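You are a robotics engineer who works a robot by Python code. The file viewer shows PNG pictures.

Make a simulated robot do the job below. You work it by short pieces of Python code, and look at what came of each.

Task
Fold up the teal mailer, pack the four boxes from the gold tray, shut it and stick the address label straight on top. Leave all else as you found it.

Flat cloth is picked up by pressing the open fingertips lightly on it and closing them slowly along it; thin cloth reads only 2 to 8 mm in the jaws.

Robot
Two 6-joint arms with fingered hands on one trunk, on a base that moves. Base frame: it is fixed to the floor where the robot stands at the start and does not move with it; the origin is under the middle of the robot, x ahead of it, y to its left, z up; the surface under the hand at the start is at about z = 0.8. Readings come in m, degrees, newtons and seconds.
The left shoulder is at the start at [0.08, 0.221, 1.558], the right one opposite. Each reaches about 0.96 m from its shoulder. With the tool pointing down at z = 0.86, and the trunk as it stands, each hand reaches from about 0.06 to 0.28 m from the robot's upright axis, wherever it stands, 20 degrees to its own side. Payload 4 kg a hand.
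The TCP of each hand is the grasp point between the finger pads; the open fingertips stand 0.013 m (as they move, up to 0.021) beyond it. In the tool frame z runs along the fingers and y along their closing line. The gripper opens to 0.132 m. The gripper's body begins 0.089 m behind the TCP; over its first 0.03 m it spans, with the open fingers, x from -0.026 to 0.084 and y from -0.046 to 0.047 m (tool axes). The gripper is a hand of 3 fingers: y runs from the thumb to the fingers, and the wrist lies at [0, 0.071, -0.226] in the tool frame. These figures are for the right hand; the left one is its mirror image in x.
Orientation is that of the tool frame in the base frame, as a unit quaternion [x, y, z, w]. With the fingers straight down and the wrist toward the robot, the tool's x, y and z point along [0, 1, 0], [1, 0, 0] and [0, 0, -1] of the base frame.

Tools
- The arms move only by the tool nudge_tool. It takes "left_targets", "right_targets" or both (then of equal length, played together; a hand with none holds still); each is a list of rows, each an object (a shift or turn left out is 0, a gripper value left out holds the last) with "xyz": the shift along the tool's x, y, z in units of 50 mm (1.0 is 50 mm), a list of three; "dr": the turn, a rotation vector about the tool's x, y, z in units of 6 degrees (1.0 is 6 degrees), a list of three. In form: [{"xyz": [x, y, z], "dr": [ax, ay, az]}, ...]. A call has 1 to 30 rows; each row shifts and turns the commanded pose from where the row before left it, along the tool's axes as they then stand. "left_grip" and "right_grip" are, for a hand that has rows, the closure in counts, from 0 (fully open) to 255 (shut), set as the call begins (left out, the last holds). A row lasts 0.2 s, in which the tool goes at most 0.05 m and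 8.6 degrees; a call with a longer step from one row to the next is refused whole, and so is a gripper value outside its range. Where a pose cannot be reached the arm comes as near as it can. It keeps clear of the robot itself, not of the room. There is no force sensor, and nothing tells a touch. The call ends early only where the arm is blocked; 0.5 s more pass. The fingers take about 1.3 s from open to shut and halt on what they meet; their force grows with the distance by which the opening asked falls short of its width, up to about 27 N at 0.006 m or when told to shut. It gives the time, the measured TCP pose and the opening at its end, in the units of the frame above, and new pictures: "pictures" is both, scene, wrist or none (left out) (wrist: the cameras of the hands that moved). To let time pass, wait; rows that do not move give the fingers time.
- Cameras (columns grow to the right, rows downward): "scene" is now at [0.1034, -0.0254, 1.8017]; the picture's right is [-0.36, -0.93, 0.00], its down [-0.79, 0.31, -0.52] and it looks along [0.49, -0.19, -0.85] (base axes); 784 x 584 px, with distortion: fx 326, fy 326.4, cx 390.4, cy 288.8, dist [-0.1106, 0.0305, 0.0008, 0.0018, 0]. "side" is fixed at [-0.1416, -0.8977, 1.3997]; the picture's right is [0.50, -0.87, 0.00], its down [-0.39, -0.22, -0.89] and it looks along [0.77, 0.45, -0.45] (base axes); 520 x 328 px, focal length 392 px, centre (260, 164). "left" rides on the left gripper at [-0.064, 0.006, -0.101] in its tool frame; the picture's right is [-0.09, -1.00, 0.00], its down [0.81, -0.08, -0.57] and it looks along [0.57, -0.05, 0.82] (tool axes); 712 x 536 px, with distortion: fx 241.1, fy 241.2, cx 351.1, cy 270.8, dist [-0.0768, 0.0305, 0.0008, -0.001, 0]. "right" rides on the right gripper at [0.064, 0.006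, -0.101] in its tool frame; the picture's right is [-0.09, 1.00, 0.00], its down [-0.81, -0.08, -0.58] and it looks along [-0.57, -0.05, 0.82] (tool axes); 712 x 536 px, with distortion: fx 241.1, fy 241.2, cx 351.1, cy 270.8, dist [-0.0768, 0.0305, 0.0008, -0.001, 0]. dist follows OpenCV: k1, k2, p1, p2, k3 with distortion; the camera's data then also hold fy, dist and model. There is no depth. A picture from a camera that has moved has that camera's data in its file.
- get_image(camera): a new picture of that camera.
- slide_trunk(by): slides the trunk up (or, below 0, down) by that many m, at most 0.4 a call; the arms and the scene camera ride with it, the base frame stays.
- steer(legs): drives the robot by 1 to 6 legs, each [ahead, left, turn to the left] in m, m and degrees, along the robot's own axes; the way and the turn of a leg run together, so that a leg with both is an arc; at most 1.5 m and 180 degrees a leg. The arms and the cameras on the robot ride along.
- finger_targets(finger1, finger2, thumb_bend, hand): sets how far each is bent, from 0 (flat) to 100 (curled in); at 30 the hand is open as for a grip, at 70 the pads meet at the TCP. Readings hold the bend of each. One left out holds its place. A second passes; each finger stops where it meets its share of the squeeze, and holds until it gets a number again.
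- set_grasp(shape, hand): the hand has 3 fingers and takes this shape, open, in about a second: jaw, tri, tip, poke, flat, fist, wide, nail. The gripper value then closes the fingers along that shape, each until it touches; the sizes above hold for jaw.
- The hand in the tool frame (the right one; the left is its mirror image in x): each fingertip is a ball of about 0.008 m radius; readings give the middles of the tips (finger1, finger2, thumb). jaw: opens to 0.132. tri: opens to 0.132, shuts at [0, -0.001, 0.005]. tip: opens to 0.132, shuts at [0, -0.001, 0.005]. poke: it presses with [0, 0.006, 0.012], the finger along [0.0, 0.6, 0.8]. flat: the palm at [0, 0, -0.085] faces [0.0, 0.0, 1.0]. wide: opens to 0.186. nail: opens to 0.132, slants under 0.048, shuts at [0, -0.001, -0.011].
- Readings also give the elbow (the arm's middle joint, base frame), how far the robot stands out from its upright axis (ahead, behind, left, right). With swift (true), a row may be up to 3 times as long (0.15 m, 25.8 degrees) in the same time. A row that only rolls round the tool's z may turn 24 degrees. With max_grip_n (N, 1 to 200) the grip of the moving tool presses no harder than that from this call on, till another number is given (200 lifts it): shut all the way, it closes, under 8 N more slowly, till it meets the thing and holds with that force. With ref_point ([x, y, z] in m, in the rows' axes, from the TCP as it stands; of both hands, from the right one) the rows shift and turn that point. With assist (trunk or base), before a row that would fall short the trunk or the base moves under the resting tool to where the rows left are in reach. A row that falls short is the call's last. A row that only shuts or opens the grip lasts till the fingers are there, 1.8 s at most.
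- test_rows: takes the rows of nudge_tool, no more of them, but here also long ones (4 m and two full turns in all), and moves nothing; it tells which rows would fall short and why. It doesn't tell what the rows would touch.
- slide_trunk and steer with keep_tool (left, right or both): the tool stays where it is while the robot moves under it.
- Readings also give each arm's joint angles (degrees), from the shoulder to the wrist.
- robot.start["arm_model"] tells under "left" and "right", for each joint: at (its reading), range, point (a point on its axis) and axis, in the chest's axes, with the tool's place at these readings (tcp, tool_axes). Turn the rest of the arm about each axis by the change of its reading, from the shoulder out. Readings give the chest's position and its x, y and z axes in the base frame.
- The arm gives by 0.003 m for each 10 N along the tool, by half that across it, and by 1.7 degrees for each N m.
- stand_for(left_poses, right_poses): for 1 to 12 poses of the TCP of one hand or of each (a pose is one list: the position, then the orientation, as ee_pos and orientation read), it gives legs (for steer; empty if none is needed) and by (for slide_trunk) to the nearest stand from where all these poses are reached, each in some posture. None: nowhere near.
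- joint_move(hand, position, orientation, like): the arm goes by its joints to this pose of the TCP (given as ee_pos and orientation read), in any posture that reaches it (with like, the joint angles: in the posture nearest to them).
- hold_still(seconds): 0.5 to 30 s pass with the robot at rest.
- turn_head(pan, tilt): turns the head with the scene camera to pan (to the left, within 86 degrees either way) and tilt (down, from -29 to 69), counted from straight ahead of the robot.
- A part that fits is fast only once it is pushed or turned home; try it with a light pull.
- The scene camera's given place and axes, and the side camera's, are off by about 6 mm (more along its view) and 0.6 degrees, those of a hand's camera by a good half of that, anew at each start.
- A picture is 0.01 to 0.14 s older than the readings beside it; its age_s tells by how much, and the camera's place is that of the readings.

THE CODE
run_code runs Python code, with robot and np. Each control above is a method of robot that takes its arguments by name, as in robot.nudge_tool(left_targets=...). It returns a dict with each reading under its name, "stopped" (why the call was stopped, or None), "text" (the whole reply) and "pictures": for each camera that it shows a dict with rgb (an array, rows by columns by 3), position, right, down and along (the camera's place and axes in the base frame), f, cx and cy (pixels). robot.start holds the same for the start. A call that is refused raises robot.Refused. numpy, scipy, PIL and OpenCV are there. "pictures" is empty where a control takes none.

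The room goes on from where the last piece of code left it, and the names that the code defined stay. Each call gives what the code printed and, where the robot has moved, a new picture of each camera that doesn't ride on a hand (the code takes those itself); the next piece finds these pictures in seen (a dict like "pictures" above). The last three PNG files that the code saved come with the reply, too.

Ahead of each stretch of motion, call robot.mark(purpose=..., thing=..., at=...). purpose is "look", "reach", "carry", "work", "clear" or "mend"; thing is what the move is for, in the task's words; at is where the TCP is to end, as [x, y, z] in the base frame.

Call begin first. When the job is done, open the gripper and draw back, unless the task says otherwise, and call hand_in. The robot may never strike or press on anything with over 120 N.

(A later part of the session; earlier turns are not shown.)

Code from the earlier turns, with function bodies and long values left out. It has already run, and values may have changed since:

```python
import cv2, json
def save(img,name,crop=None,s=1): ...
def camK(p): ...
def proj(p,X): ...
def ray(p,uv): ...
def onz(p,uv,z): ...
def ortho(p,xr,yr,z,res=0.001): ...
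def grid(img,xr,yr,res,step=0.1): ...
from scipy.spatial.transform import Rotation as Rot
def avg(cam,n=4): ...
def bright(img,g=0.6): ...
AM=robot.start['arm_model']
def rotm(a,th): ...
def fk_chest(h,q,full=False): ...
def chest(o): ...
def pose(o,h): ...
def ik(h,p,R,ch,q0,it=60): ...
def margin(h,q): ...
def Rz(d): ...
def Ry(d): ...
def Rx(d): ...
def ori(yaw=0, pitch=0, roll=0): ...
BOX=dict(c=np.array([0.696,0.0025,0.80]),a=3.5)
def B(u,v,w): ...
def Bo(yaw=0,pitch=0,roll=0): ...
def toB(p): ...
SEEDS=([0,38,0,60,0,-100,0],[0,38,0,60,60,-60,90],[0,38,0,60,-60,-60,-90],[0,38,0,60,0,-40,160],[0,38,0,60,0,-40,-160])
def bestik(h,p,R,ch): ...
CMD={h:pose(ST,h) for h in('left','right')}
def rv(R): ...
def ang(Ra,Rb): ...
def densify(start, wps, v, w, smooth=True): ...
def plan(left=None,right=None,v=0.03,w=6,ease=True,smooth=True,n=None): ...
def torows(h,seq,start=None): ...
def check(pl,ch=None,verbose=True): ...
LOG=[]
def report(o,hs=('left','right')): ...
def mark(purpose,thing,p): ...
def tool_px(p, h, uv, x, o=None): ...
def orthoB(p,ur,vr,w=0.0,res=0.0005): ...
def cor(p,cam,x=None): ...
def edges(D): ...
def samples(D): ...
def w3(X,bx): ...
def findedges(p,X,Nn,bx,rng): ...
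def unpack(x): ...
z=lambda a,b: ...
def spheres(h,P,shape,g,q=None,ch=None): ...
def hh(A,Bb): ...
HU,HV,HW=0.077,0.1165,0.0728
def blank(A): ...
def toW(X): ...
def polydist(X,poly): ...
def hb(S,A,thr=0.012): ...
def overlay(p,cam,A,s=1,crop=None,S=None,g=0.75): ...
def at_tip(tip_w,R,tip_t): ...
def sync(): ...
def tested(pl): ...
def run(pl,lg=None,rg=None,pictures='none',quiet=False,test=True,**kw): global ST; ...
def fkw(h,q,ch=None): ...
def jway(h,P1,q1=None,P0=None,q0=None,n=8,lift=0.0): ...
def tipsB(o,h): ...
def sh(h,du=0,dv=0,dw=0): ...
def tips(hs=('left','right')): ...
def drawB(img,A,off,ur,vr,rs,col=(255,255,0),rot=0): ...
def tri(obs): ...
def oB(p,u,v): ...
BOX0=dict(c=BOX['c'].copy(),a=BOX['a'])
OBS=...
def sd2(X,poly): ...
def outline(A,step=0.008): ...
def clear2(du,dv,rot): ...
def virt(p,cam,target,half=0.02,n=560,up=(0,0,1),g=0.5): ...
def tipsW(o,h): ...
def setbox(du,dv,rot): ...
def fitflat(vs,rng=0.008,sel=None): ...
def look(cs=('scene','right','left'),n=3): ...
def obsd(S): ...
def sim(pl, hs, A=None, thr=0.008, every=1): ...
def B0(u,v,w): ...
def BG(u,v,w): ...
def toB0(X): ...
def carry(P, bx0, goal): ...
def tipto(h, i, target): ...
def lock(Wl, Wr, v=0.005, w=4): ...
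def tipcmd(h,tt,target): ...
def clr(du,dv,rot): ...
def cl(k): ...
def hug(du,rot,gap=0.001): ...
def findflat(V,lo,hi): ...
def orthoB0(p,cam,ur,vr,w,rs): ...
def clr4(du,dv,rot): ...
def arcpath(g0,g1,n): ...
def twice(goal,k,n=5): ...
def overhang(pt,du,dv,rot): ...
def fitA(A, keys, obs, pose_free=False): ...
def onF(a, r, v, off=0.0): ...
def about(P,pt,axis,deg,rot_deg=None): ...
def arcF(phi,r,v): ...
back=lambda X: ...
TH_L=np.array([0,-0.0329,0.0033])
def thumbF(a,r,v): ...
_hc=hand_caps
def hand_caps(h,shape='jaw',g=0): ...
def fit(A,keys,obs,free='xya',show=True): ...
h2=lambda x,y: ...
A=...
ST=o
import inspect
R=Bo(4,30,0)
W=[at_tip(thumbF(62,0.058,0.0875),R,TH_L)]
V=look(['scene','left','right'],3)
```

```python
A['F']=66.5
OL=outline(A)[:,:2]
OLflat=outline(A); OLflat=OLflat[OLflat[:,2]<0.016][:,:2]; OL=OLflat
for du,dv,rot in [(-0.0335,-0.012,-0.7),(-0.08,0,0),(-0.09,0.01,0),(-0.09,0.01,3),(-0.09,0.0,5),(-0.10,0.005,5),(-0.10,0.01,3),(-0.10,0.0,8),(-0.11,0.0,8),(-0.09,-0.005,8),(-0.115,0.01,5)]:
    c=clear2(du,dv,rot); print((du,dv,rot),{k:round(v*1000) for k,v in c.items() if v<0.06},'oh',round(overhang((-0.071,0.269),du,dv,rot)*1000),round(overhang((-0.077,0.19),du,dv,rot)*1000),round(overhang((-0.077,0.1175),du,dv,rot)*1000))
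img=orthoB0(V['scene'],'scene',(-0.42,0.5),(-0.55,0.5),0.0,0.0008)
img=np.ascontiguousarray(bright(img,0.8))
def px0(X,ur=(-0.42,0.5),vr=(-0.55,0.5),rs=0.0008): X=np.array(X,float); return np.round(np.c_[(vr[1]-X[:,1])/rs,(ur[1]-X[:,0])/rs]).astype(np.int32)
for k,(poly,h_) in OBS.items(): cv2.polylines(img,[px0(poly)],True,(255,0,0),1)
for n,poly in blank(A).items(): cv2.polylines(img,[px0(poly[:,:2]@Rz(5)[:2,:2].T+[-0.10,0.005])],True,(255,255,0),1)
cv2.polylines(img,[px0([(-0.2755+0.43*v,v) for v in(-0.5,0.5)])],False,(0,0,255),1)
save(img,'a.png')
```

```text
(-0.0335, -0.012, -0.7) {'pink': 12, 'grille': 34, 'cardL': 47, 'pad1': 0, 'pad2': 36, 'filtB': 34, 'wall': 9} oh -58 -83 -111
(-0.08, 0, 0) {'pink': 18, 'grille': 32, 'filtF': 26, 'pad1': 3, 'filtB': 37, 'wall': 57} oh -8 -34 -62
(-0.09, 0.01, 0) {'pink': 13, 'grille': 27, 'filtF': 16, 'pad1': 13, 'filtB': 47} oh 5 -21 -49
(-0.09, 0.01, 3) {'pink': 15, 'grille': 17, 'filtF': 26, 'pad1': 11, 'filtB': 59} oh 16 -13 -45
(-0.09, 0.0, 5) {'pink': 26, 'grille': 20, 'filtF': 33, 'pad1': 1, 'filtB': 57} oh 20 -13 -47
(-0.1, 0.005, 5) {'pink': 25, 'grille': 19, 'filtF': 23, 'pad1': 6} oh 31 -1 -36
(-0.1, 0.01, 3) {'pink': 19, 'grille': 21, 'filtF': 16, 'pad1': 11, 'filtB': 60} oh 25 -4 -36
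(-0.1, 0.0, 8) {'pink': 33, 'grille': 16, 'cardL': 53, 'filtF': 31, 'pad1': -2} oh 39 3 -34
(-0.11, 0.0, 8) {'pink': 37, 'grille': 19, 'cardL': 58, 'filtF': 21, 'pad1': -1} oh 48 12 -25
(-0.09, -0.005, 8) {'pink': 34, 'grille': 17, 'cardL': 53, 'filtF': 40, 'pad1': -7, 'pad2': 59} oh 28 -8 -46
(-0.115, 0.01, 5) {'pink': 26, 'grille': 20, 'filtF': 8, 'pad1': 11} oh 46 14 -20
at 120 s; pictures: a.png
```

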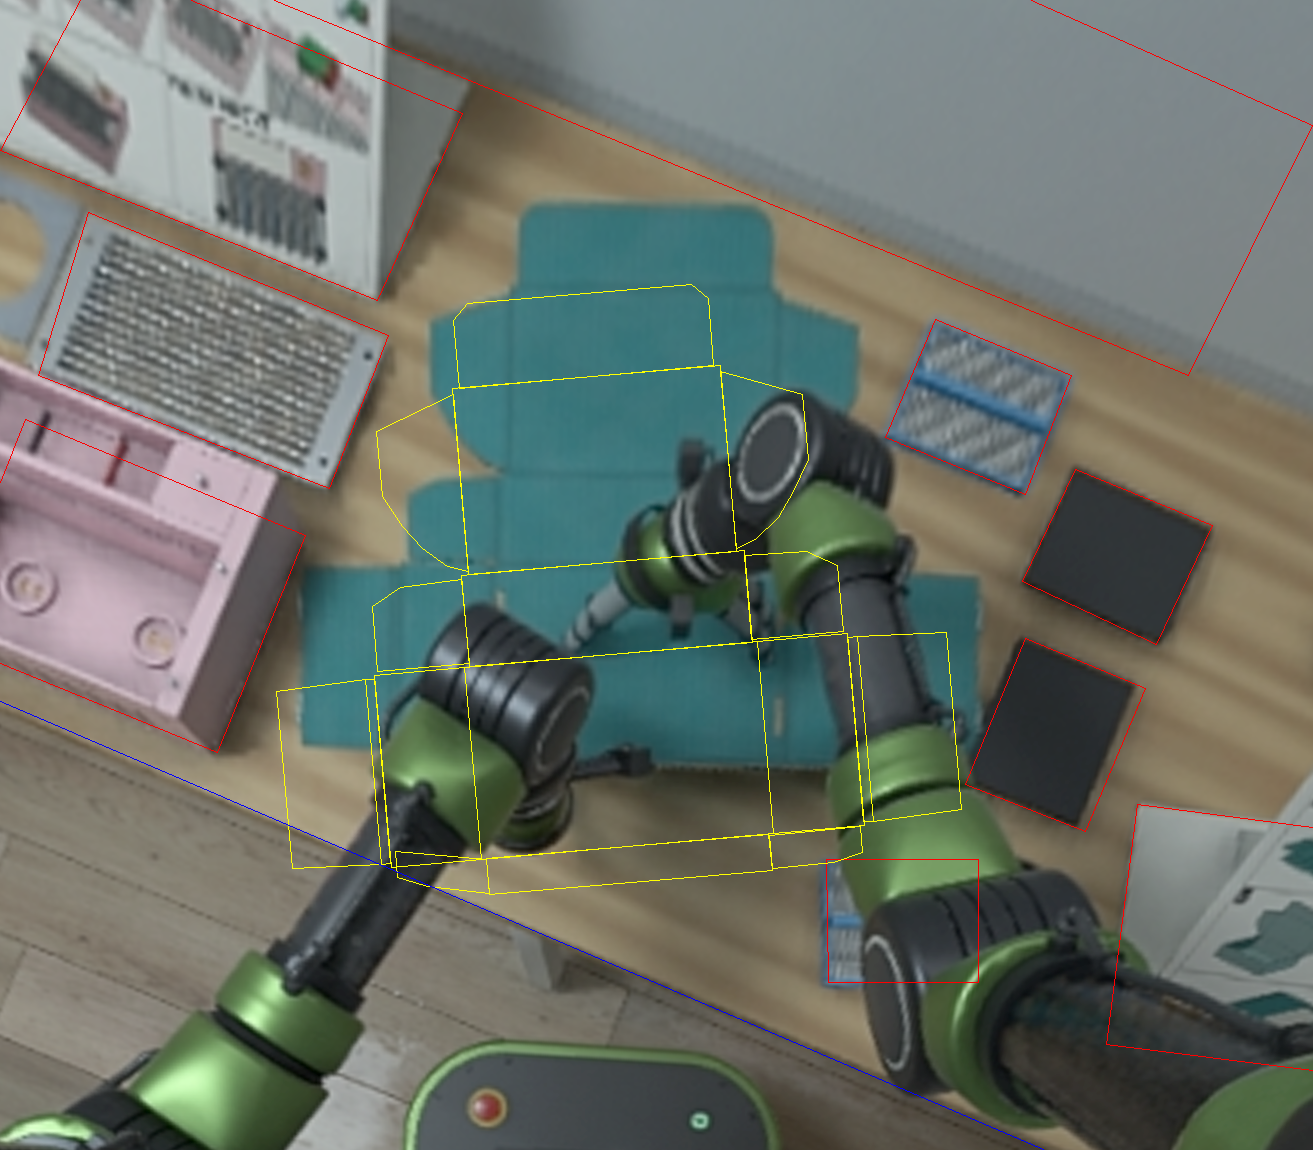

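```python
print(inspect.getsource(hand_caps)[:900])
def drawhand(p,cam,h,caps,P,s=2,crop=None):
    img=bright(p['rgb'],0.6); x0=y0=0
    if crop: x0,y0,x1,y1=crop; img=img[y0:y1,x0:x1]
    img=np.ascontiguousarray(cv2.resize(img,None,fx=s,fy=s,interpolation=cv2.INTER_CUBIC)); q=cor(p,cam)
    for a,b,r,n in caps:
        if n in('cam','neck','wrist','palm'): continue
        X=np.array([P[1]@a+P[0],P[1]@b+P[0]]); u=proj(q,X); d=np.linalg.norm(X-q['position'],axis=1)
        if u.min()<-5e3: continue
        U=np.round((u-[x0,y0]+0.5)*s).astype(int)
        cv2.line(img,tuple(U[0]),tuple(U[1]),(255,255,0),1); cv2.circle(img,tuple(U[1]),int(r/d[1]*q['f']*s),(255,0,0),1)
    return img
a=drawhand(V['left'],'left','left',hand_caps('left','jaw',160),pose(ST,'left'),2,(130,200,600,536))
b=drawhand(V['right'],'right','right',hand_caps('right','nail',0),pose(ST,'right'),2,(130,200,600,536))
save(np.vstack([a,b]),'a.png')
for c in hand_caps('left','jaw',160): print(c)
```

```text
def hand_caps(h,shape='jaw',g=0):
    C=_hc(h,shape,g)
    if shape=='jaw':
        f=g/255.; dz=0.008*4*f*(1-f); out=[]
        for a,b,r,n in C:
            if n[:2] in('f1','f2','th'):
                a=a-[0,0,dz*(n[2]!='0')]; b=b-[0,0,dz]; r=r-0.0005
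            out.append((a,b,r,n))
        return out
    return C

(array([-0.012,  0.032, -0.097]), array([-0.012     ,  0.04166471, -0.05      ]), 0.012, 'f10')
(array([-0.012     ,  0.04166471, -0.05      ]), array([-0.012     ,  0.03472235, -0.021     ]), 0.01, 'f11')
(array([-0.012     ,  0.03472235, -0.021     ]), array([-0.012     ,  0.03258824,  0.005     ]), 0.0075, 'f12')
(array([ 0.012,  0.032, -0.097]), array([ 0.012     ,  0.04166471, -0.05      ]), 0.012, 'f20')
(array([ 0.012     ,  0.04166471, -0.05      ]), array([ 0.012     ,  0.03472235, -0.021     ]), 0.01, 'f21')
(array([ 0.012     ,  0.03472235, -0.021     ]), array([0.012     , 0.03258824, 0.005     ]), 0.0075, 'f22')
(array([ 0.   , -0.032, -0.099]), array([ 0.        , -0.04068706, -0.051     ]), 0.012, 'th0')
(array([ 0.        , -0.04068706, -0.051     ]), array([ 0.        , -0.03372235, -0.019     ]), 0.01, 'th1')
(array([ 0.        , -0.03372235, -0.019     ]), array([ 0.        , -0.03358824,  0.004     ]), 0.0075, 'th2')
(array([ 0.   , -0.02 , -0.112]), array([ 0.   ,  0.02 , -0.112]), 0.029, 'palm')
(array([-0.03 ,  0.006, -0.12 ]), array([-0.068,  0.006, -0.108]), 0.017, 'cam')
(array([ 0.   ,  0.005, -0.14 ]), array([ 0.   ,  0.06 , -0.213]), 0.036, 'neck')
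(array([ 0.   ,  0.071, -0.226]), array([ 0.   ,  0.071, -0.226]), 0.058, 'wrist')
at 120 s; pictures: a.png
```

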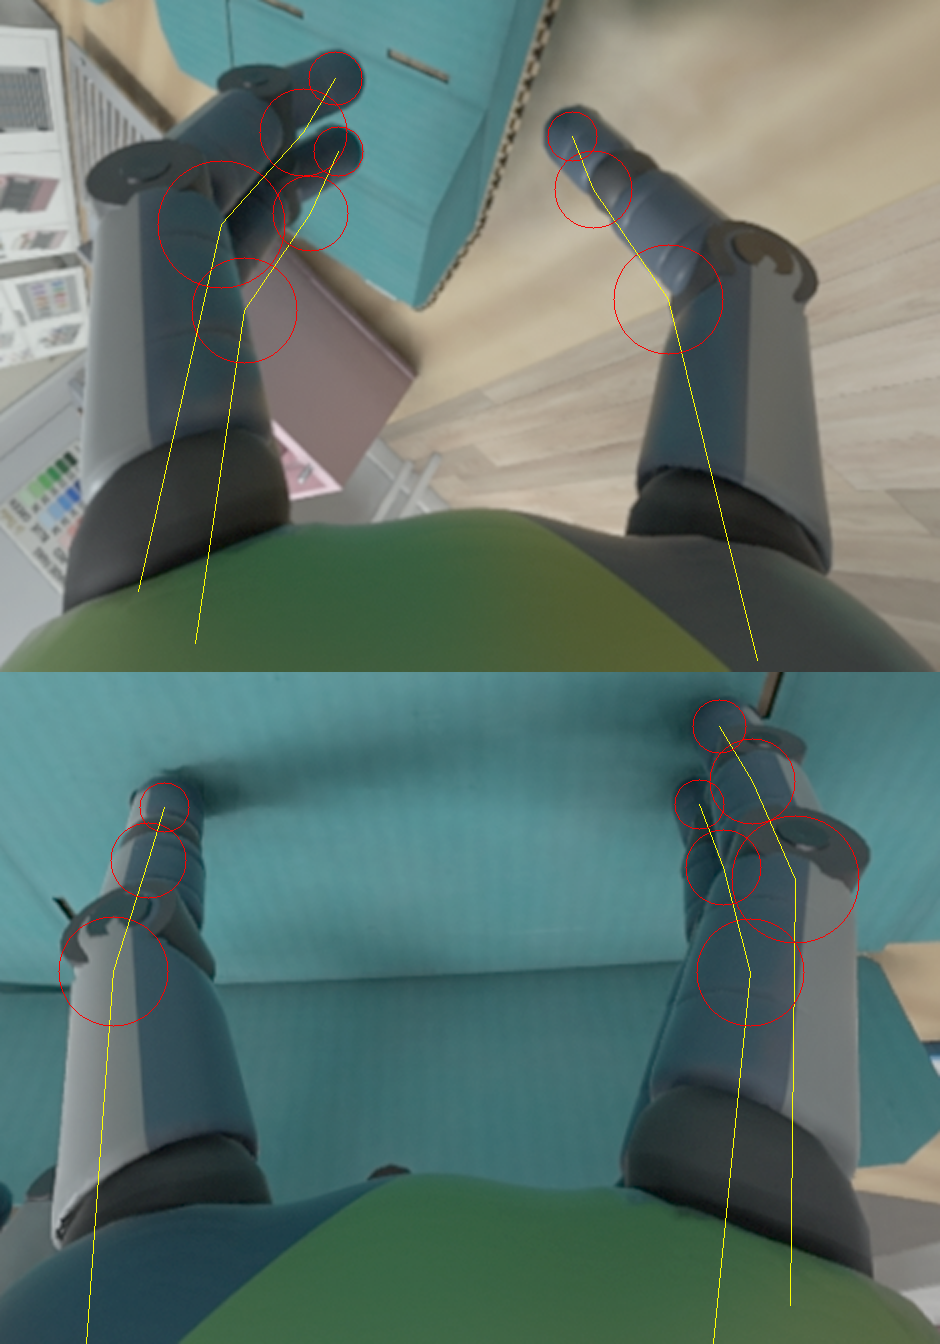

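```python
def tp(cam,h,uv,x):
    q=cor(V[cam],cam); p,R=pose(ST,h); t,v=ray(q,[uv]); t=R.T@(t-p); v=R.T@v[0]; return (t+v*(x-t[0])/v[0]).round(4)
print('L th mid',tp('left','left',(506.5,327.5),-0.011),'f mid',tp('left','left',(198.5,285),-0.023),'f dist',tp('left','left',(256,240),-0.0215))
print('R th mid',tp('right','right',(184,320),0.011),'f mid',tp('right','right',(534,283),0.023),'f dist',tp('right','right',(515,234),0.0215))
print('L th dist band',tp('left','left',(437,290),0),'th base',tp('left','left',(490,450),0),'f base',tp('left','left',(218,440),-0.012))
print('R th dist band',tp('right','right',(206,282),0),'th base',tp('right','right',(212,455),0),'f base',tp('right','right',(512,435),0.012))
seen_b={}
for o in LOG:
    for h in('left','right'):
        if o.get(h+'_shape')=='jaw':
            b=o[h+'_bend']; t=o[h+'_fingertips']; seen_b[b[1]]=(t[1],b[2],t[2])
for k in sorted(seen_b): print(k,seen_b[k])
```

```text
L th mid [-0.011  -0.0541 -0.0492] f mid [-0.023   0.0525 -0.0508] f dist [-0.0215  0.0456 -0.017 ]
R th mid [ 0.011  -0.0553 -0.0472] f mid [ 0.023   0.0567 -0.0531] f dist [ 0.0215  0.0694 -0.0216]
L th dist band [ 0.     -0.0405 -0.0153] th base [ 0.     -0.0353 -0.0846] f base [-0.012   0.0325 -0.0883]
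R th dist band [ 0.     -0.0712 -0.0098] th base [ 0.    -0.032 -0.084] f base [ 0.012   0.0363 -0.086 ]
30.0 ([0.012, 0.0744, 0.0052], 30.0, [-0.0002, -0.0751, 0.004])
37.0 ([0.0116, 0.0626, 0.0063], 37.0, [0.0007, -0.0628, 0.0041])
52.0 ([0.012, 0.036, 0.0051], 52.0, [0.0002, -0.0382, 0.0036])
55.0 ([0.0121, 0.033, 0.0052], 56.0, [-0.0003, -0.0334, 0.0045])
72.0 ([0.0119, 0.0044, 0.0042], 64.0, [0.0, -0.0161, 0.0023])
73.0 ([0.0115, 0.0013, 0.0021], 73.0, [-0.0007, 0.0021, 0.0])
74.0 ([0.0121, -0.0003, 0.0026], 73.0, [-0.0006, 0.0013, -0.0003])
at 120 s; pictures: none, as the robot has not moved
```

```python
def tipyz(b):
    if b>=30: return (0.074-(b-30)*0.00165, 0.005-max(0,b-70)*0.0007)
    a=np.radians(22.5+(30-b)*0.9); return (0.033+0.107*np.sin(a),-0.094+0.107*np.cos(a))
def chain(b):
    t=np.array(tipyz(b)); b0=np.array([0.033,-0.094]); d=t-b0; n=np.linalg.norm(d)
    a=np.arctan2(d[0],d[1])+np.arccos(np.clip((0.048**2+n*n-0.060**2)/(2*0.048*n),-1,1))
    m=b0+0.048*np.array([np.sin(a),np.cos(a)]); e=t-m; a2=np.arctan2(e[0],e[1])+np.radians(6.5)
    return [b0,m,m+0.034*np.array([np.sin(a2),np.cos(a2)]),t]
def g2b(g): return 30+40*g/255.
def hand_caps(h,shape='jaw',g=0):
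    if shape=='poke' or (shape=='nail' and g>100): return _hc(h,shape,g)
    bf,bt=(g if np.ndim(g) else (g2b(g),g2b(g)))
    if shape=='wide' and not np.ndim(g): bf=bt=10+60*g/255.
    s=1 if h=='right' else -1; C=[]
    F=chain(bf); T=[np.array([-p[0]-0.001,p[1]-0.001]) for p in chain(bt)]
    for nm,x,ch in(('f1',0.012,F),('f2',-0.012,F),('th',0,T)):
        for i,r in enumerate((0.012,0.010,0.008)): C.append((np.array([s*x,*ch[i]]),np.array([s*x,*ch[i+1]]),r,nm+str(i)))
    return C+[c for c in _hc(h,'jaw',0) if c[3] in('palm','cam','neck','wrist')]
def TH(b): y,z=tipyz(b); return np.array([0,-y-0.001,z-0.001])
def FT(b): y,z=tipyz(b); return np.array([0,y,z])
def sim(pl,hs,A=None,thr=0.008,every=1,ch=None,hht=0.03,start=None):
    Q=check(pl,ch); N=len(next(iter(pl.values())))
    for i in list(range(every-1,N,every))+([N-1] if N%every else []):
        S={}
        for h in('left','right'):
            sh_,g0,g1=hs[h]; g=g1 if np.ndim(g1) else g0+np.clip(g1-g0,-39*(i+1),39*(i+1))
            S[h]=spheres(h,pl[h][i] if h in pl else CMD[h],sh_,g,Q[h][i] if h in pl else ST[h+'_joint angles'],ch)
        a=A((i+1)/N) if callable(A) else A; s=''
        d=hh(S['left'],S['right'])
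        if d[0]<hht: s+=' HH%s'%(d,)
        for h in pl:
            b=hb(S[h],a,thr) if a is not None else {}; b.pop('table',None); b.update(obsd(S[h]))
            if b: s+=' %s%s'%(h[0].upper(),b)
        if s: print(i,s.replace("'",""))
BOXNOW=dict(BOX)
def chz(dz): c,C=chest(ST); return (c+[0,0,dz],C)
def onK(a,r,v,off=0.0):
    a_=np.radians(a); return B(HU+r*np.cos(a_)-(off-0.001)*np.sin(a_),v,r*np.sin(a_)+(off-0.001)*np.cos(a_))
def RB(axis,deg): return Rz(BOX['a'])@rotm(axis,np.radians(deg))@Rz(-BOX['a'])
def info(h,P,shape,g,A_,dzs=(0,-0.05,-0.1,-0.15),name='',q0=None):
    s=[]
    for dz in dzs:
        m,q=bestik(h,*P,chz(dz)); s.append(None if m is None else int(m))
    S=spheres(h,P,shape,g); b=hb(S,A_,0.008); b.pop('table',None); b.update(obsd(S))
    print(name,s,None if q is None else q.round(0).astype(int).tolist(),str(b).replace("'",""))
    return S
info('left',(onF(66.5,0.04,-0.06),Bo(0,24,0)),'jaw',160,A,name='pinch now')
setbox(-0.092,0.012,4)
info('left',(onF(66.5,0.04,-0.06),Bo(0,24,0)),'jaw',160,A,name='pinch goal')
SL=info('left',at_tip(B(-0.01,0.01,0.007),Bo(0,30,0),TH(70)),'jaw',255,dict(A,K=105),name='inside')
info('left',at_tip(thumbF(90,0.055,-0.03),Bo(0,70,0),TH(70)),'jaw',255,dict(A,F=90,K=150),name='front stop')
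for K,ro,sw in [(8,0,0),(30,15,0),(55,35,10),(80,55,20),(105,75,30)]:
    R=RB((0,-1,0),ro)@RB((0,0,1),sw)@Bo(90,60,0)
    S=info('right',at_tip(onK(K,0.10,-0.105,-0.0085),R,TH(65)),'jaw',(35,65),dict(A,K=K),name='K%d'%K); print('    ',hh(S,SL))
BOX.update(BOXNOW)
```

```text
pinch now [19, 10, 2, None] None {}
pinch goal [20, 11, 3, None] None {}
inside [25, 17, 8, 0] [-36, -1, 0, 109, 8, -115, 46] {base: (-1, th2), T: (6, wrist), TABLE: (1, th2)}
front stop [33, 33, 27, 20] [-73, -13, 0, 114, -30, -95, 77] {F: (-5, f22), L: (-10, f11), T: (-12, f10)}
K8 [None, None, 35, 25] [1, 31, 0, 56, 20, -90, -99] {L: (2, th2), Wr: (1, th1), TABLE: (-7, th1)}
     (0.1501, 'f12', 'f10')
K30 [39, 44, 35, 28] [2, 20, 0, 78, 22, -87, -101] {L: (1, th2), Wr: (1, th1)}
     (0.1289, 'f12', 'f10')
K55 [43, 48, 43, 35] [3, 10, 0, 95, 25, -79, -116] {L: (1, th2), Wr: (2, th2)}
     (0.0927, 'f12', 'f10')
K80 [22, 29, 34, 37] [4, -1, 0, 109, 30, -67, -133] {L: (1, th2), Wr: (-1, th0)}
     (0.0577, 'f11', 'cam')
K105 [None, None, 7, 15] [5, -15, 0, 118, 40, -48, -157] {L: (2, th2), Wr: (-3, palm)}
     (0.0126, 'f21', 'cam')
at 120 s; pictures: none, as the robot has not moved
```

```python
from scipy.optimize import minimize
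_SC={}
def tool_spheres(h,shape,g,step=0.009):
    key=(h,shape,tuple(np.atleast_1d(g)),step)
    if key not in _SC:
        S=[];r=[];nm=[]
        for a,b,rr,n in hand_caps(h,shape,g):
            k=max(2,int(np.linalg.norm(b-a)/step)+2)
            for t in np.linspace(0,1,k): S.append(a*(1-t)+b*t); r.append(rr); nm.append(n)
        _SC[key]=(np.array(S),np.array(r),nm)
    return _SC[key]
def wristinfo(h,Pw,ch):
    # analytic: wrist points (N,3) -> elbow angle, forearm direction
    c,C=ch; _,_,pts,_=fk_chest(h,[0,38,0,60,0,-100,0],True); return pts
print(wristinfo('right',None,chest(ST)), AM['right']['axis'], AM['right']['at'])
setbox(-0.092,0.012,4)
RS=Rot.random(6000,random_state=1).as_matrix()
def cands(h,tipw,tipt,shape,g,A_,soft=('Wr',),clear=0.0,ch=None,skip=(),softpen=-0.012):
    S,r,nm=tool_spheres(h,shape,g); Pn=blank(A_)
    X=np.einsum('nij,kj->nki',RS,S-tipt)+tipw
    XB=toB(X.reshape(-1,3)).reshape(X.shape); ok=((XB[...,2]-r).min(1)>0.0)
    XB=XB[ok]; idx=np.where(ok)[0]; good=np.ones(len(idx),bool)
    for n,poly in Pn.items():
        if n in skip: continue
        d=(polydist(XB.reshape(-1,3),poly).reshape(XB.shape[:2])-r).min(1)
        good&=d>(softpen if n in soft else -0.0015)
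    out=[]
    for i in idx[good]:
        P=at_tip(tipw,RS[i],tipt)
        if obsd(spheres(h,P,shape,g)).get('wall',(99,))[0]<15: continue
        w=P[0]+P[1]@[0,0.071,-0.226]
        if np.linalg.norm(w-(ch[0]+ch[1]@SHO[h]))>0.76: continue
        m,q=bestik(h,*P,ch)
        if m is not None and m>8: out.append((m,RS[i],q))
    return out
SHO={h:fk_chest(h,[0,38,0,60,0,-100,0],True)[2][1] for h in('left','right')}
def ypr(R):
    Rb=Rz(-BOX['a'])@R; return 'z',Rb[:,2].round(2).tolist(),'y',Rb[:,1].round(2).tolist()
import time; t0=time.time()
for shape,g_,tt in(('jaw',255,np.array([-0.012,0.008,0.005])),('jaw',(35,65),TH(65))):
    c=cands('right',onK(50,0.068,-0.095,-0.0088),tt,shape,g_,dict(A,K=50,L=5),ch=chz(-0.1))
    print(shape,g_,len(c),time.time()-t0)
    for m,R_,q in sorted(c,key=lambda x:-x[0])[:10]: print(int(m),ypr(R_),q.round(0).astype(int).tolist())
BOX.update(BOXNOW)
```

```text
[[ 7.39000000e-02 -2.21400000e-01  1.03900000e-01]
 [ 7.43000000e-02 -2.21400000e-01  3.00000000e-04]
 [ 3.36066553e-01 -2.21298314e-01 -2.70857060e-01]
 [ 4.49824136e-01 -2.21316291e-01 -2.92703387e-01]
 [ 6.79973971e-01 -2.21352010e-01 -2.59569231e-01]
 [ 6.77854176e-01 -2.21350866e-01 -3.29496883e-01]] [[0.0037, 0.0004, -1.0], [-0.0001, -1.0, -0.0004], [0.0, 0.0, 0.0], [-0.0001, -1.0, -0.0004], [0.9716, 0.0, -0.2366], [-0.0001, -1.0, -0.0003], [-0.6381, 0.0003, -0.7699]] [0.0, 38.73, 0.0, 37.37, 0.0, -115.97, 0.0]
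jaw 255 0 4.583188533782959
jaw (35, 65) 71 29.05534076690674
53 ('z', [0.23, 0.72, -0.65], 'y', [-0.65, 0.61, 0.46]) [-3, 3, 0, 94, 13, -62, -119]
50 ('z', [0.29, 0.66, -0.69], 'y', [-0.7, 0.63, 0.32]) [-5, 0, 0, 97, 9, -55, -120]
49 ('z', [0.32, 0.63, -0.71], 'y', [-0.57, 0.72, 0.39]) [-8, 0, 0, 98, 1, -60, -107]
48 ('z', [0.26, 0.5, -0.83], 'y', [-0.76, 0.63, 0.14]) [-11, 0, 0, 99, -5, -56, -121]
45 ('z', [0.15, 0.77, -0.62], 'y', [-0.69, 0.53, 0.49]) [-1, 5, 0, 90, 20, -64, -126]
44 ('z', [0.09, 0.93, -0.36], 'y', [-0.54, 0.35, 0.77]) [5, 11, 0, 77, 37, -71, -125]
43 ('z', [0.05, 0.61, -0.79], 'y', [-0.69, 0.6, 0.42]) [-7, 9, 0, 91, 5, -72, -124]
41 ('z', [0.1, 0.98, -0.17], 'y', [-0.42, 0.2, 0.88]) [8, 15, 0, 66, 46, -74, -124]
39 ('z', [0.01, 0.89, -0.46], 'y', [-0.65, 0.36, 0.67]) [4, 12, 0, 78, 34, -71, -133]
39 ('z', [-0.05, 0.93, -0.36], 'y', [-0.56, 0.27, 0.78]) [5, 17, 0, 69, 38, -76, -133]
at 120 s; pictures: none, as the robot has not moved
```

```python
def wq(h,P,ch):
    # analytic arm: returns (margin,q) using exact numeric ik seeded from analytic guess
    return bestik(h,*P,ch)
L_U=np.linalg.norm(np.array([0.336066553,-0.270857060])-[0.0743,0.0003])
def quickm(h,Pp,PR,ch):
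    # vectorised wrist-bend estimate; Pp (N,3), PR (N,3,3)
    c,C=ch; pts=fk_chest(h,[0,38,0,60,0,-100,0],True)[2]; sh_=pts[1]; e=pts[2]; w=pts[4]
    L1=np.linalg.norm(e-sh_); L2=np.linalg.norm(w-e); ax=fk_chest(h,[0,38,0,60,0,-100,0],True)[3]
    fa=ax[3]; fd=(w-e)/L2; off=np.arctan2(fa[2],fa[0])-np.arctan2(fd[2],fd[0])
    W=(Pp+PR@np.array([0,0.071,-0.226])-c)@C-sh_; rho=np.hypot(W[:,0],W[:,1]); d=np.hypot(rho,W[:,2])
    cs=(L2*L2+d*d-L1*L1)/(2*L2*d); el=np.arctan2(W[:,2],rho)+np.arccos(np.clip(cs,-1,1))+off
    f=np.c_[np.cos(el)*W[:,0]/rho,np.cos(el)*W[:,1]/rho,np.sin(el)]@C.T
    bend=np.degrees(np.arccos(np.clip((f*(PR@FLA)).sum(1),-1,1)))
    return np.minimum(115-bend,(L1+L2-d)*600)
T_,RT_,pts_,axs_=fk_chest('right',[0,38,0,60,0,-100,0],True); FLA=RT_.T@axs_[5]; print(FLA, RT_.T@(pts_[4]-T_))
def cands(h,tipw,tipt,shape,g,A_,soft={'Wr':-0.012},ch=None,skip=(),mm=8,other=None):
    S,r,nm=tool_spheres(h,shape,g); Pn=blank(A_)
    idx=np.where(quickm(h,tipw-RS@tipt,RS,ch)>mm)[0]
    X=np.einsum('nij,kj->nki',RS[idx],S-tipt)+tipw
    XB=toB(X.reshape(-1,3)).reshape(X.shape); ok=((XB[...,2]-r).min(1)>0.0); XB=XB[ok]; idx=idx[ok]
    for n,poly in Pn.items():
        if n in skip or not len(idx): continue
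        d=(polydist(XB.reshape(-1,3),poly).reshape(XB.shape[:2])-r).min(1); ok=d>soft.get(n,-0.0015); XB=XB[ok]; idx=idx[ok]
    out=[]
    for i in idx:
        P=at_tip(tipw,RS[i],tipt); Sp=(S@P[1].T+P[0],r,nm)
        if min([v[0] for k,v in obsd(Sp).items() if k!='TABLE']+[99])<10: continue
        if other is not None and hh(Sp,other)[0]<0.01: continue
        out.append((quickm(h,P[0][None],P[1][None],ch)[0],RS[i]))
    return out
RS=Rot.random(15000,random_state=1).as_matrix()
setbox(-0.092,0.012,4)
for K in(50,58,66):
  for shape,g_,tt,r_ in(('jaw',255,np.array([-0.012,0.008,0.005]),0.095),('jaw',255,np.array([-0.012,0.008,0.005]),0.065),('poke',0,np.array([0,0.001,0.0056]),0.085)):
    c=cands('right',onK(K,r_,-0.098,-0.0088),tt,shape,g_,dict(A,K=K,L=0),ch=chz(-0.1),soft={'Wr':-0.01,'eKr':-0.004})
    print(K,shape,r_,len(c))
    for m,R_ in sorted(c,key=lambda x:-x[0])[:3]: print('   ',int(m),ypr(R_))
BOX.update(BOXNOW)
```

```text
[ 5.2200000e-06 -6.4279642e-01  7.6600768e-01] [-2.527000e-05  7.067861e-02 -2.255773e-01]
50 jaw 0.095 2
    14 ('z', [0.69, 0.72, -0.02], 'y', [0.72, -0.68, 0.15])
    12 ('z', [0.63, 0.78, -0.07], 'y', [0.76, -0.59, 0.26])
50 jaw 0.065 0
50 poke 0.085 210
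    97 ('z', [0.69, 0.62, -0.37], 'y', [-0.61, 0.77, 0.17])
    89 ('z', [0.78, 0.52, -0.34], 'y', [-0.43, 0.85, 0.31])
    89 ('z', [0.64, 0.69, -0.33], 'y', [-0.59, 0.72, 0.36])
58 jaw 0.095 2
    15 ('z', [0.69, 0.71, 0.12], 'y', [0.68, -0.7, 0.23])
    12 ('z', [0.03, 0.93, -0.36], 'y', [-0.74, -0.22, -0.64])
58 jaw 0.065 0
58 poke 0.085 229
    96 ('z', [0.69, 0.62, -0.37], 'y', [-0.61, 0.77, 0.17])
    95 ('z', [0.71, 0.65, -0.27], 'y', [-0.67, 0.75, 0.03])
    95 ('z', [0.64, 0.73, -0.26], 'y', [-0.67, 0.69, 0.27])
66 jaw 0.095 23
    23 ('z', [-0.11, 0.84, -0.53], 'y', [-0.69, -0.45, -0.57])
    23 ('z', [-0.25, 0.75, -0.62], 'y', [-0.73, -0.57, -0.39])
    21 ('z', [0.01, 0.88, -0.48], 'y', [-0.51, -0.41, -0.75])
66 jaw 0.065 9
    14 ('z', [-0.53, 0.08, -0.84], 'y', [-0.39, -0.91, 0.16])
    13 ('z', [-0.52, -0.0, -0.85], 'y', [-0.28, -0.94, 0.17])
    13 ('z', [0.57, 0.81, -0.11], 'y', [0.73, -0.44, 0.52])
66 poke 0.085 232
    102 ('z', [0.71, 0.65, -0.27], 'y', [-0.67, 0.75, 0.03])
    100 ('z', [0.61, 0.63, -0.48], 'y', [-0.79, 0.53, -0.32])
    95 ('z', [0.56, 0.61, -0.56], 'y', [-0.83, 0.48, -0.3])
at 120 s; pictures: none, as the robot has not moved
```

```python
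print([(o['time'],h,o[h+'_bend'],o[h+'_fingertips']) for o in LOG for h in('left','right') if o.get(h+'_shape') not in('jaw','nail')][:4])
setbox(-0.092,0.012,4)
TP=np.array([0,0.001,0.0056])
Ks=[10,22,35,50,65,80,95,110,125,140,155]
CS={}
t0=time.time()
for K in Ks:
    c=cands('right',onK(K,0.088,-0.102,-0.0088),TP,'poke',0,dict(A,K=K,L=0),ch=chz(-0.08),soft={'Wr':-0.005,'eKr':-0.002},mm=10)
    CS[K]=c; print(K,len(c),end='; ')
print(time.time()-t0)
def dp(CS,Ks,wm=0.0):
    Q={K:Rot.from_matrix([x[1] for x in CS[K]]).as_quat() for K in Ks}
    cost=np.zeros(len(Q[Ks[0]])); bp=[]
    for a,b in zip(Ks[:-1],Ks[1:]):
        D=np.degrees(2*np.arccos(np.clip(np.abs(Q[a]@Q[b].T),0,1)))
        T=cost[:,None]+D**2+np.array([max(0,25-x[0])**2*wm for x in CS[b]])[None]
        bp.append(T.argmin(0)); cost=T.min(0)
    j=cost.argmin(); path=[j]
    for x in bp[::-1]: path.append(x[path[-1]])
    return [CS[K][j] for K,j in zip(Ks,path[::-1])]
if all(len(CS[K]) for K in Ks):
    pth=dp(CS,Ks,1.0); prev=None
    for K,(m,R_) in zip(Ks,pth):
        print(K,int(m),ypr(R_),None if prev is None else round(ang(prev,R_))); prev=R_
BOX.update(BOXNOW)
```

```text
[]
10 0; 22 49; 35 90; 50 142; 65 143; 80 144; 95 303; 110 571; 125 810; 140 1129; 155 1465; 34.56806707382202
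at 120 s; pictures: none, as the robot has not moved
```

```python
setbox(-0.092,0.012,4)
Ks=Ks[1:]
pth=dp(CS,Ks,1.0); prev=None; q=None
for K,(m,R_) in zip(Ks,pth):
    P=at_tip(onK(K,0.088,-0.102,-0.0088),R_,TP)
    if q is None: q=bestik('right',*P,chz(-0.08))[1]
    q,e=ik('right',*P,chz(-0.08),q,200)
    print(K,int(m),ypr(R_),None if prev is None else round(ang(prev,R_)),q.round(0).astype(int).tolist(),round(e,4),hb(spheres('right',P,'poke',0),dict(A,K=K),0.004)); prev=R_
BOX.update(BOXNOW)
```

```text
22 49 ('z', [0.34, 0.86, -0.38], 'y', [-0.46, 0.51, 0.73]) None [4, 12, 0, 67, 34, -52, -118] 0.0001 {'L': (2, 'th2'), 'Wr': (2, 'th1')}
35 59 ('z', [0.34, 0.86, -0.38], 'y', [-0.46, 0.51, 0.73]) 0 [4, 9, 0, 73, 32, -55, -116] 0.0 {'L': (2, 'th2'), 'Wr': (2, 'th1')}
50 56 ('z', [0.34, 0.86, -0.38], 'y', [-0.46, 0.51, 0.73]) 0 [5, 7, 0, 80, 31, -59, -114] 0.0 {'L': (2, 'th2'), 'Wr': (1, 'th1')}
65 53 ('z', [0.34, 0.86, -0.38], 'y', [-0.46, 0.51, 0.73]) 0 [5, 3, 0, 86, 31, -62, -112] 0.0 {'L': (2, 'th2'), 'Wr': (1, 'th1')}
80 51 ('z', [0.34, 0.86, -0.38], 'y', [-0.46, 0.51, 0.73]) 0 [6, 0, 0, 92, 30, -64, -112] 0.0 {'L': (2, 'th2'), 'Wr': (0, 'th1')}
95 49 ('z', [0.34, 0.86, -0.38], 'y', [-0.46, 0.51, 0.73]) 0 [7, -3, 0, 96, 30, -65, -112] 0.0 {'L': (2, 'th2'), 'eKr': (4, 'th0'), 'Wr': (-4, 'f21')}
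110 38 ('z', [0.11, 0.96, -0.24], 'y', [-0.52, 0.26, 0.82]) 17 [11, 3, 0, 84, 44, -76, -128] 0.0 {'L': (2, 'th2'), 'eKr': (3, 'th0'), 'Wr': (-3, 'f20')}
125 36 ('z', [-0.01, 0.93, -0.37], 'y', [-0.59, 0.29, 0.75]) 12 [10, 2, 0, 88, 38, -79, -134] 0.0 {'L': (2, 'th2'), 'Wr': (-4, 'f10')}
140 37 ('z', [-0.01, 0.93, -0.37], 'y', [-0.59, 0.29, 0.75]) 0 [11, 0, 0, 89, 39, -78, -136] 0.0 {'L': (2, 'th2'), 'Wr': (2, 'th1')}
155 38 ('z', [-0.01, 0.93, -0.37], 'y', [-0.59, 0.29, 0.75]) 0 [12, -2, 0, 87, 39, -76, -139] 0.0 {'L': (2, 'th2'), 'eKr': (0, 'th0'), 'Wr': (0, 'th1')}
at 120 s; pictures: none, as the robot has not moved
```

```python
_blank0=blank if 'roll' not in inspect.getsource(blank) else _blank0
def blank(A):
    Pn=_blank0(A)
    if A.get('roll') or A.get('tip') or A.get('dw'):
        R1=rotm((1,0,0),np.radians(A.get('roll',0))); p1=np.array([0,A.get('rv',0.1175),0]); R2=rotm((0,-1,0),np.radians(A.get('tip',0))); p2=np.array([A.get('tu',-HU),0,0])
        Pn={n:((X-p2)@R2.T+p2-p1)@R1.T+p1+[0,0,A.get('dw',0)] for n,X in Pn.items()}
    return Pn
sync()
setbox(-0.092,0.012,4); GOAL=dict(BOX)
Pw=at_tip(B(0.175,-0.215,0.10),Bo(88,48,0),TP); Pin=at_tip(B(0.172,-0.105,0.012),Bo(88,48,0),TP)
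info('right',Pw,'poke',0,A,(0,-0.03,-0.06),'wait'); info('right',Pin,'poke',0,dict(A,roll=-6.5),(0,-0.03,-0.06),'in')
info('right',at_tip(B(0.172,-0.16,0.012),Bo(88,48,0),TP),'poke',0,dict(A,roll=-6.5),(0,-0.03,-0.06),'pre')
BOX.update(BOXNOW)
P1=sh('right',0.005,-0.01,0.045); q1=ik('right',*P1,chest(ST),ST['right_joint angles'])[0]
qw=bestik('right',*Pw,chest(ST))[1]; print(qw)
Wr=[P1]+jway('right',Pw,qw,P1,q1,n=8,lift=0.03)
Pp=(onF(66.5,0.042,-0.06),Bo(0,26,0))
pl=plan(right=Wr,v=0.03,w=7.5)
N=len(pl['right']); pL=plan(left=[(onF(66.5,0.058,0.06),Bo(2,28,0)),(onF(66.5,0.046,-0.02),Bo(0,26,0)),Pp],n=12)['left']
pl['left']=[CMD['left']]*(N-12)+pL
sim(pl,{'left':('jaw',160,160),'right':('jaw',0,0)},A,every=2)
print([toB(p[0]).round(3).tolist() for p in pl['right'][::3]])
```

```text
wait [36, 29, 23] [9, 32, 0, 56, 8, -91, -104] {}
in [None, 23, 39] [-2, 32, 0, 42, 8, -75, -96] {L: (5, th2), Wr: (3, th1), TABLE: (6, th1)}
pre [None, None, 35] [4, 35, 0, 37, 8, -74, -102] {TABLE: (6, th1)}
[   8.92663947   36.16086236    0.           39.74921096    7.86233585
  -78.18490166 -106.20641394]
right rows 31 min margin 30 max err 0.0002 max joint step 8 end q [   9.   36.    0.   40.    8.  -78. -106.]
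left rows 31 min margin 17 max err 0.0001 max joint step 2 end q [-47.   6.   0.  79.  11. -95.  49.]
1  L{F: (7, th2)}
3  L{F: (7, th2)}
5  L{F: (7, th2)}
7  L{F: (7, th2)}
9  L{F: (7, th2)}
11  L{F: (7, th2)}
13  L{F: (7, th2)}
15  L{F: (7, th2)}
17  L{F: (7, th2)}
[[0.018, -0.026, 0.032], [0.035, -0.041, 0.062], [0.088, -0.065, 0.071], [0.134, -0.083, 0.088], [0.172, -0.096, 0.106], [0.196, -0.103, 0.121], [0.202, -0.109, 0.128], [0.194, -0.12, 0.127], [0.176, -0.136, 0.121], [0.154, -0.158, 0.112], [0.134, -0.182, 0.103]]
at 120 s; pictures: none, as the robot has not moved
```

```python
Pw2=(Pw[0]+[0,0,0.05],Pw[1]); qw=bestik('right',*Pw2,chest(ST))[1]
J=jway('right',Pw2,qw,P1,q1,n=8)
Wr=[P1]+[(P1[0]+(Pw2[0]-P1[0])*(i+1)/8+[0,0,0.025*np.sin(np.pi*(i+1)/8)],J[i][1]) for i in range(8)]
pl=plan(right=Wr,v=0.03,w=7.5,n=30)
N=len(pl['right']); pl['left']=[CMD['left']]*(N-12)+pL
sim(pl,{'left':('jaw',160,160),'right':('jaw',0,0)},A,thr=0.005,every=2)
mark('reach','teal mailer: front wall (left) and lid edge (right)',Pp[0])
run(pl)
ST=robot.set_grasp(shape='poke',hand='right'); LOG.append(ST)
ST=robot.slide_trunk(by=-0.05,keep_tool='left'); LOG.append(ST)
sync(); print(ST['text'])
V=look(['scene','left','right'],2)
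save(drawhand(V['right'],'right','right',hand_caps('right','poke',0),pose(ST,'right'),2),'r.png')
save(overlay(V['left'],'left',A,2),'l.png')
```

```text
right rows 30 min margin 20 max err 0.0000 max joint step 9 end q [   9.   33.    0.   54.    8.  -89. -105.]
left rows 30 min margin 17 max err 0.0001 max joint step 2 end q [-47.   6.   0.  79.  11. -95.  49.]
right box [ 0.132  -0.1832  0.1496] err mm [-1.6 -1.7 -3.4] deg 0.4 w 0.1321 bend [30.0, 30.0, 25.0]
left box [-0.0967 -0.0601  0.0394] err mm [-2.  -0.1  1.2] deg 0.4 w 0.0487 bend [55.0, 55.0, 56.0]
time: 130.6
left_ee_pos: [0.5745, -0.0787, 0.8432]
left_orientation: [0.672, 0.706, 0.165, 0.152]
left_grip_width: 0.0487
left_shape: jaw
left_bend: [55.0, 55.0, 56.0]
left_fingertips: [[-0.0117, 0.0316, 0.0047], [0.0121, 0.033, 0.0052], [-0.0003, -0.0334, 0.0045]]
left_joint angles: [-47.2, 4.8, 0.0, 89.7, 10.8, -103.5, 51.6]
left_elbow: [0.3031, 0.171, 1.0922]
right_ee_pos: [0.8086, -0.1891, 0.9035]
right_orientation: [-0.044, 0.913, 0.404, -0.023]
right_grip_width: 0.0002
right_shape: poke
right_bend: [75.0, 75.0, 74.0]
right_fingertips: [[0.0124, 0.0128, -0.0216], [-0.0112, 0.0136, -0.0212], [-0.0002, 0.0273, -0.0132]]
right_joint angles: [8.9, 31.5, 0.0, 56.2, 7.4, -89.9, -104.6]
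right_elbow: [0.4815, -0.2549, 1.1596]
trunk travel left (down, up): [-0.711, 0.129]
robot x, y, heading: [0.1794, -0.0021, 0.4]
stands out: [0.69, 0.29, 0.321, 0.359]
chest position: [0.1796, -0.0007, 1.459]
chest axes: [[1.0, 0.0031, -0.0025], [-0.0031, 1.0, 0.0008], [0.0025, -0.0008, 1.0]]
head pan, tilt: [-0.1, 59.9]
at 131 s; pictures: scene, side, r.png, l.png
```

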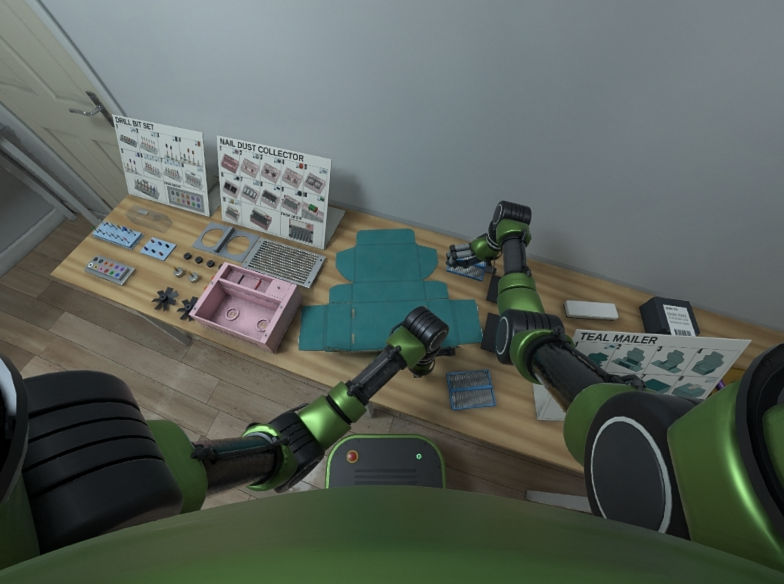

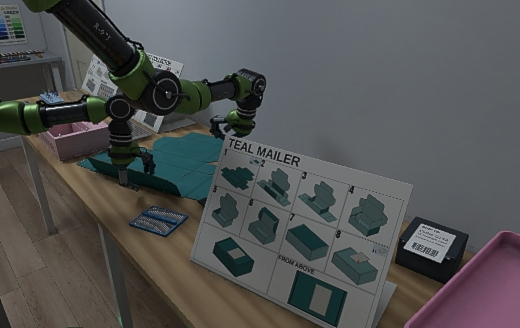

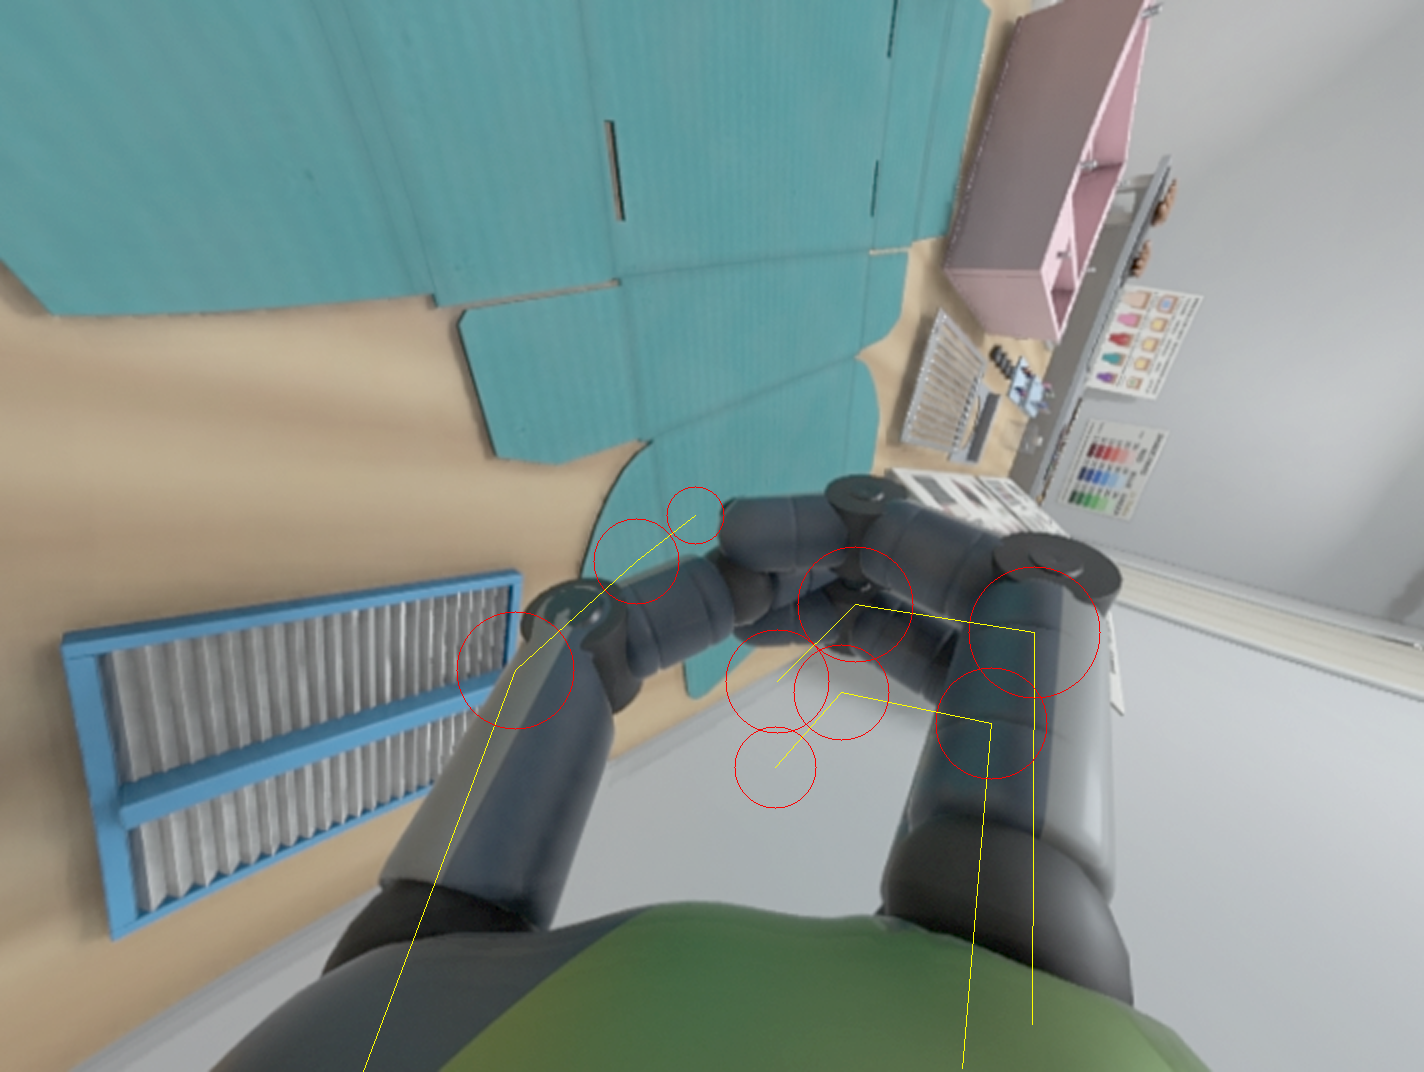

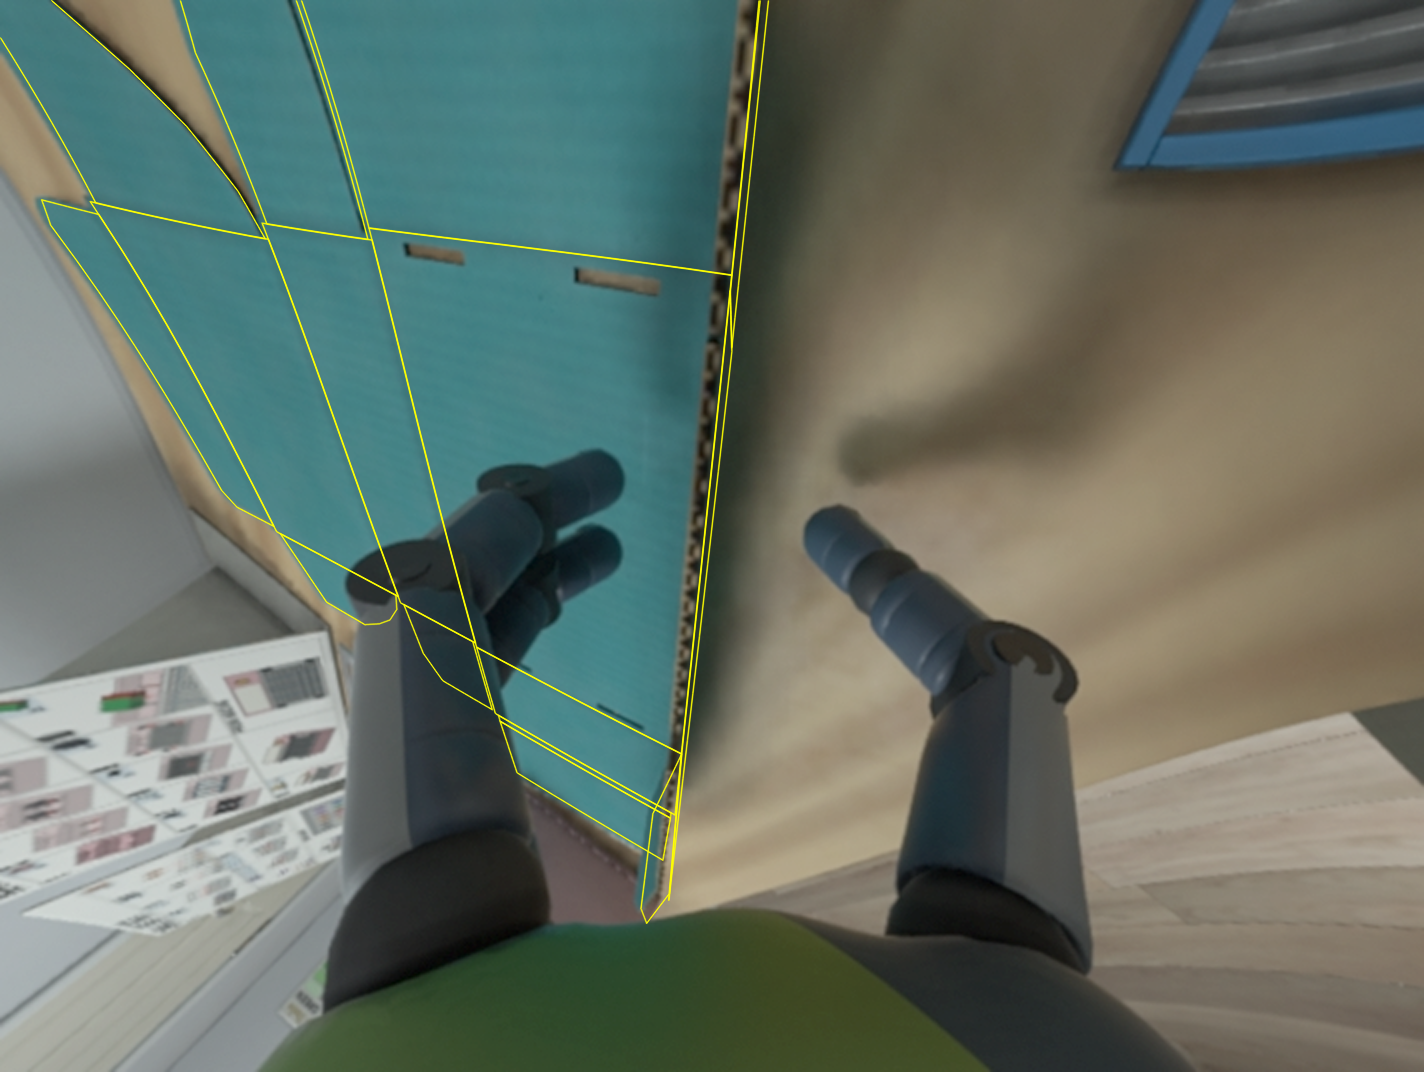

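```python
ST=robot.finger_targets(finger1=100,finger2=100,thumb_bend=60,hand='right'); LOG.append(ST)
print(ST['right_bend'],ST['right_fingertips'],ST['right_shape'],ST['stopped'])
V['right']=avg('right',2)
save(drawhand(V['right'],'right','right',hand_caps('right','jaw',(70,60)),pose(ST,'right'),2),'r.png')
```

```text
[83.0, 83.0, 92.0] [[0.0117, -0.0068, -0.0194], [-0.0114, -0.0071, -0.017], [-0.0001, 0.0063, -0.0093]] fingers None
at 132 s; pictures: scene, side, r.png
```

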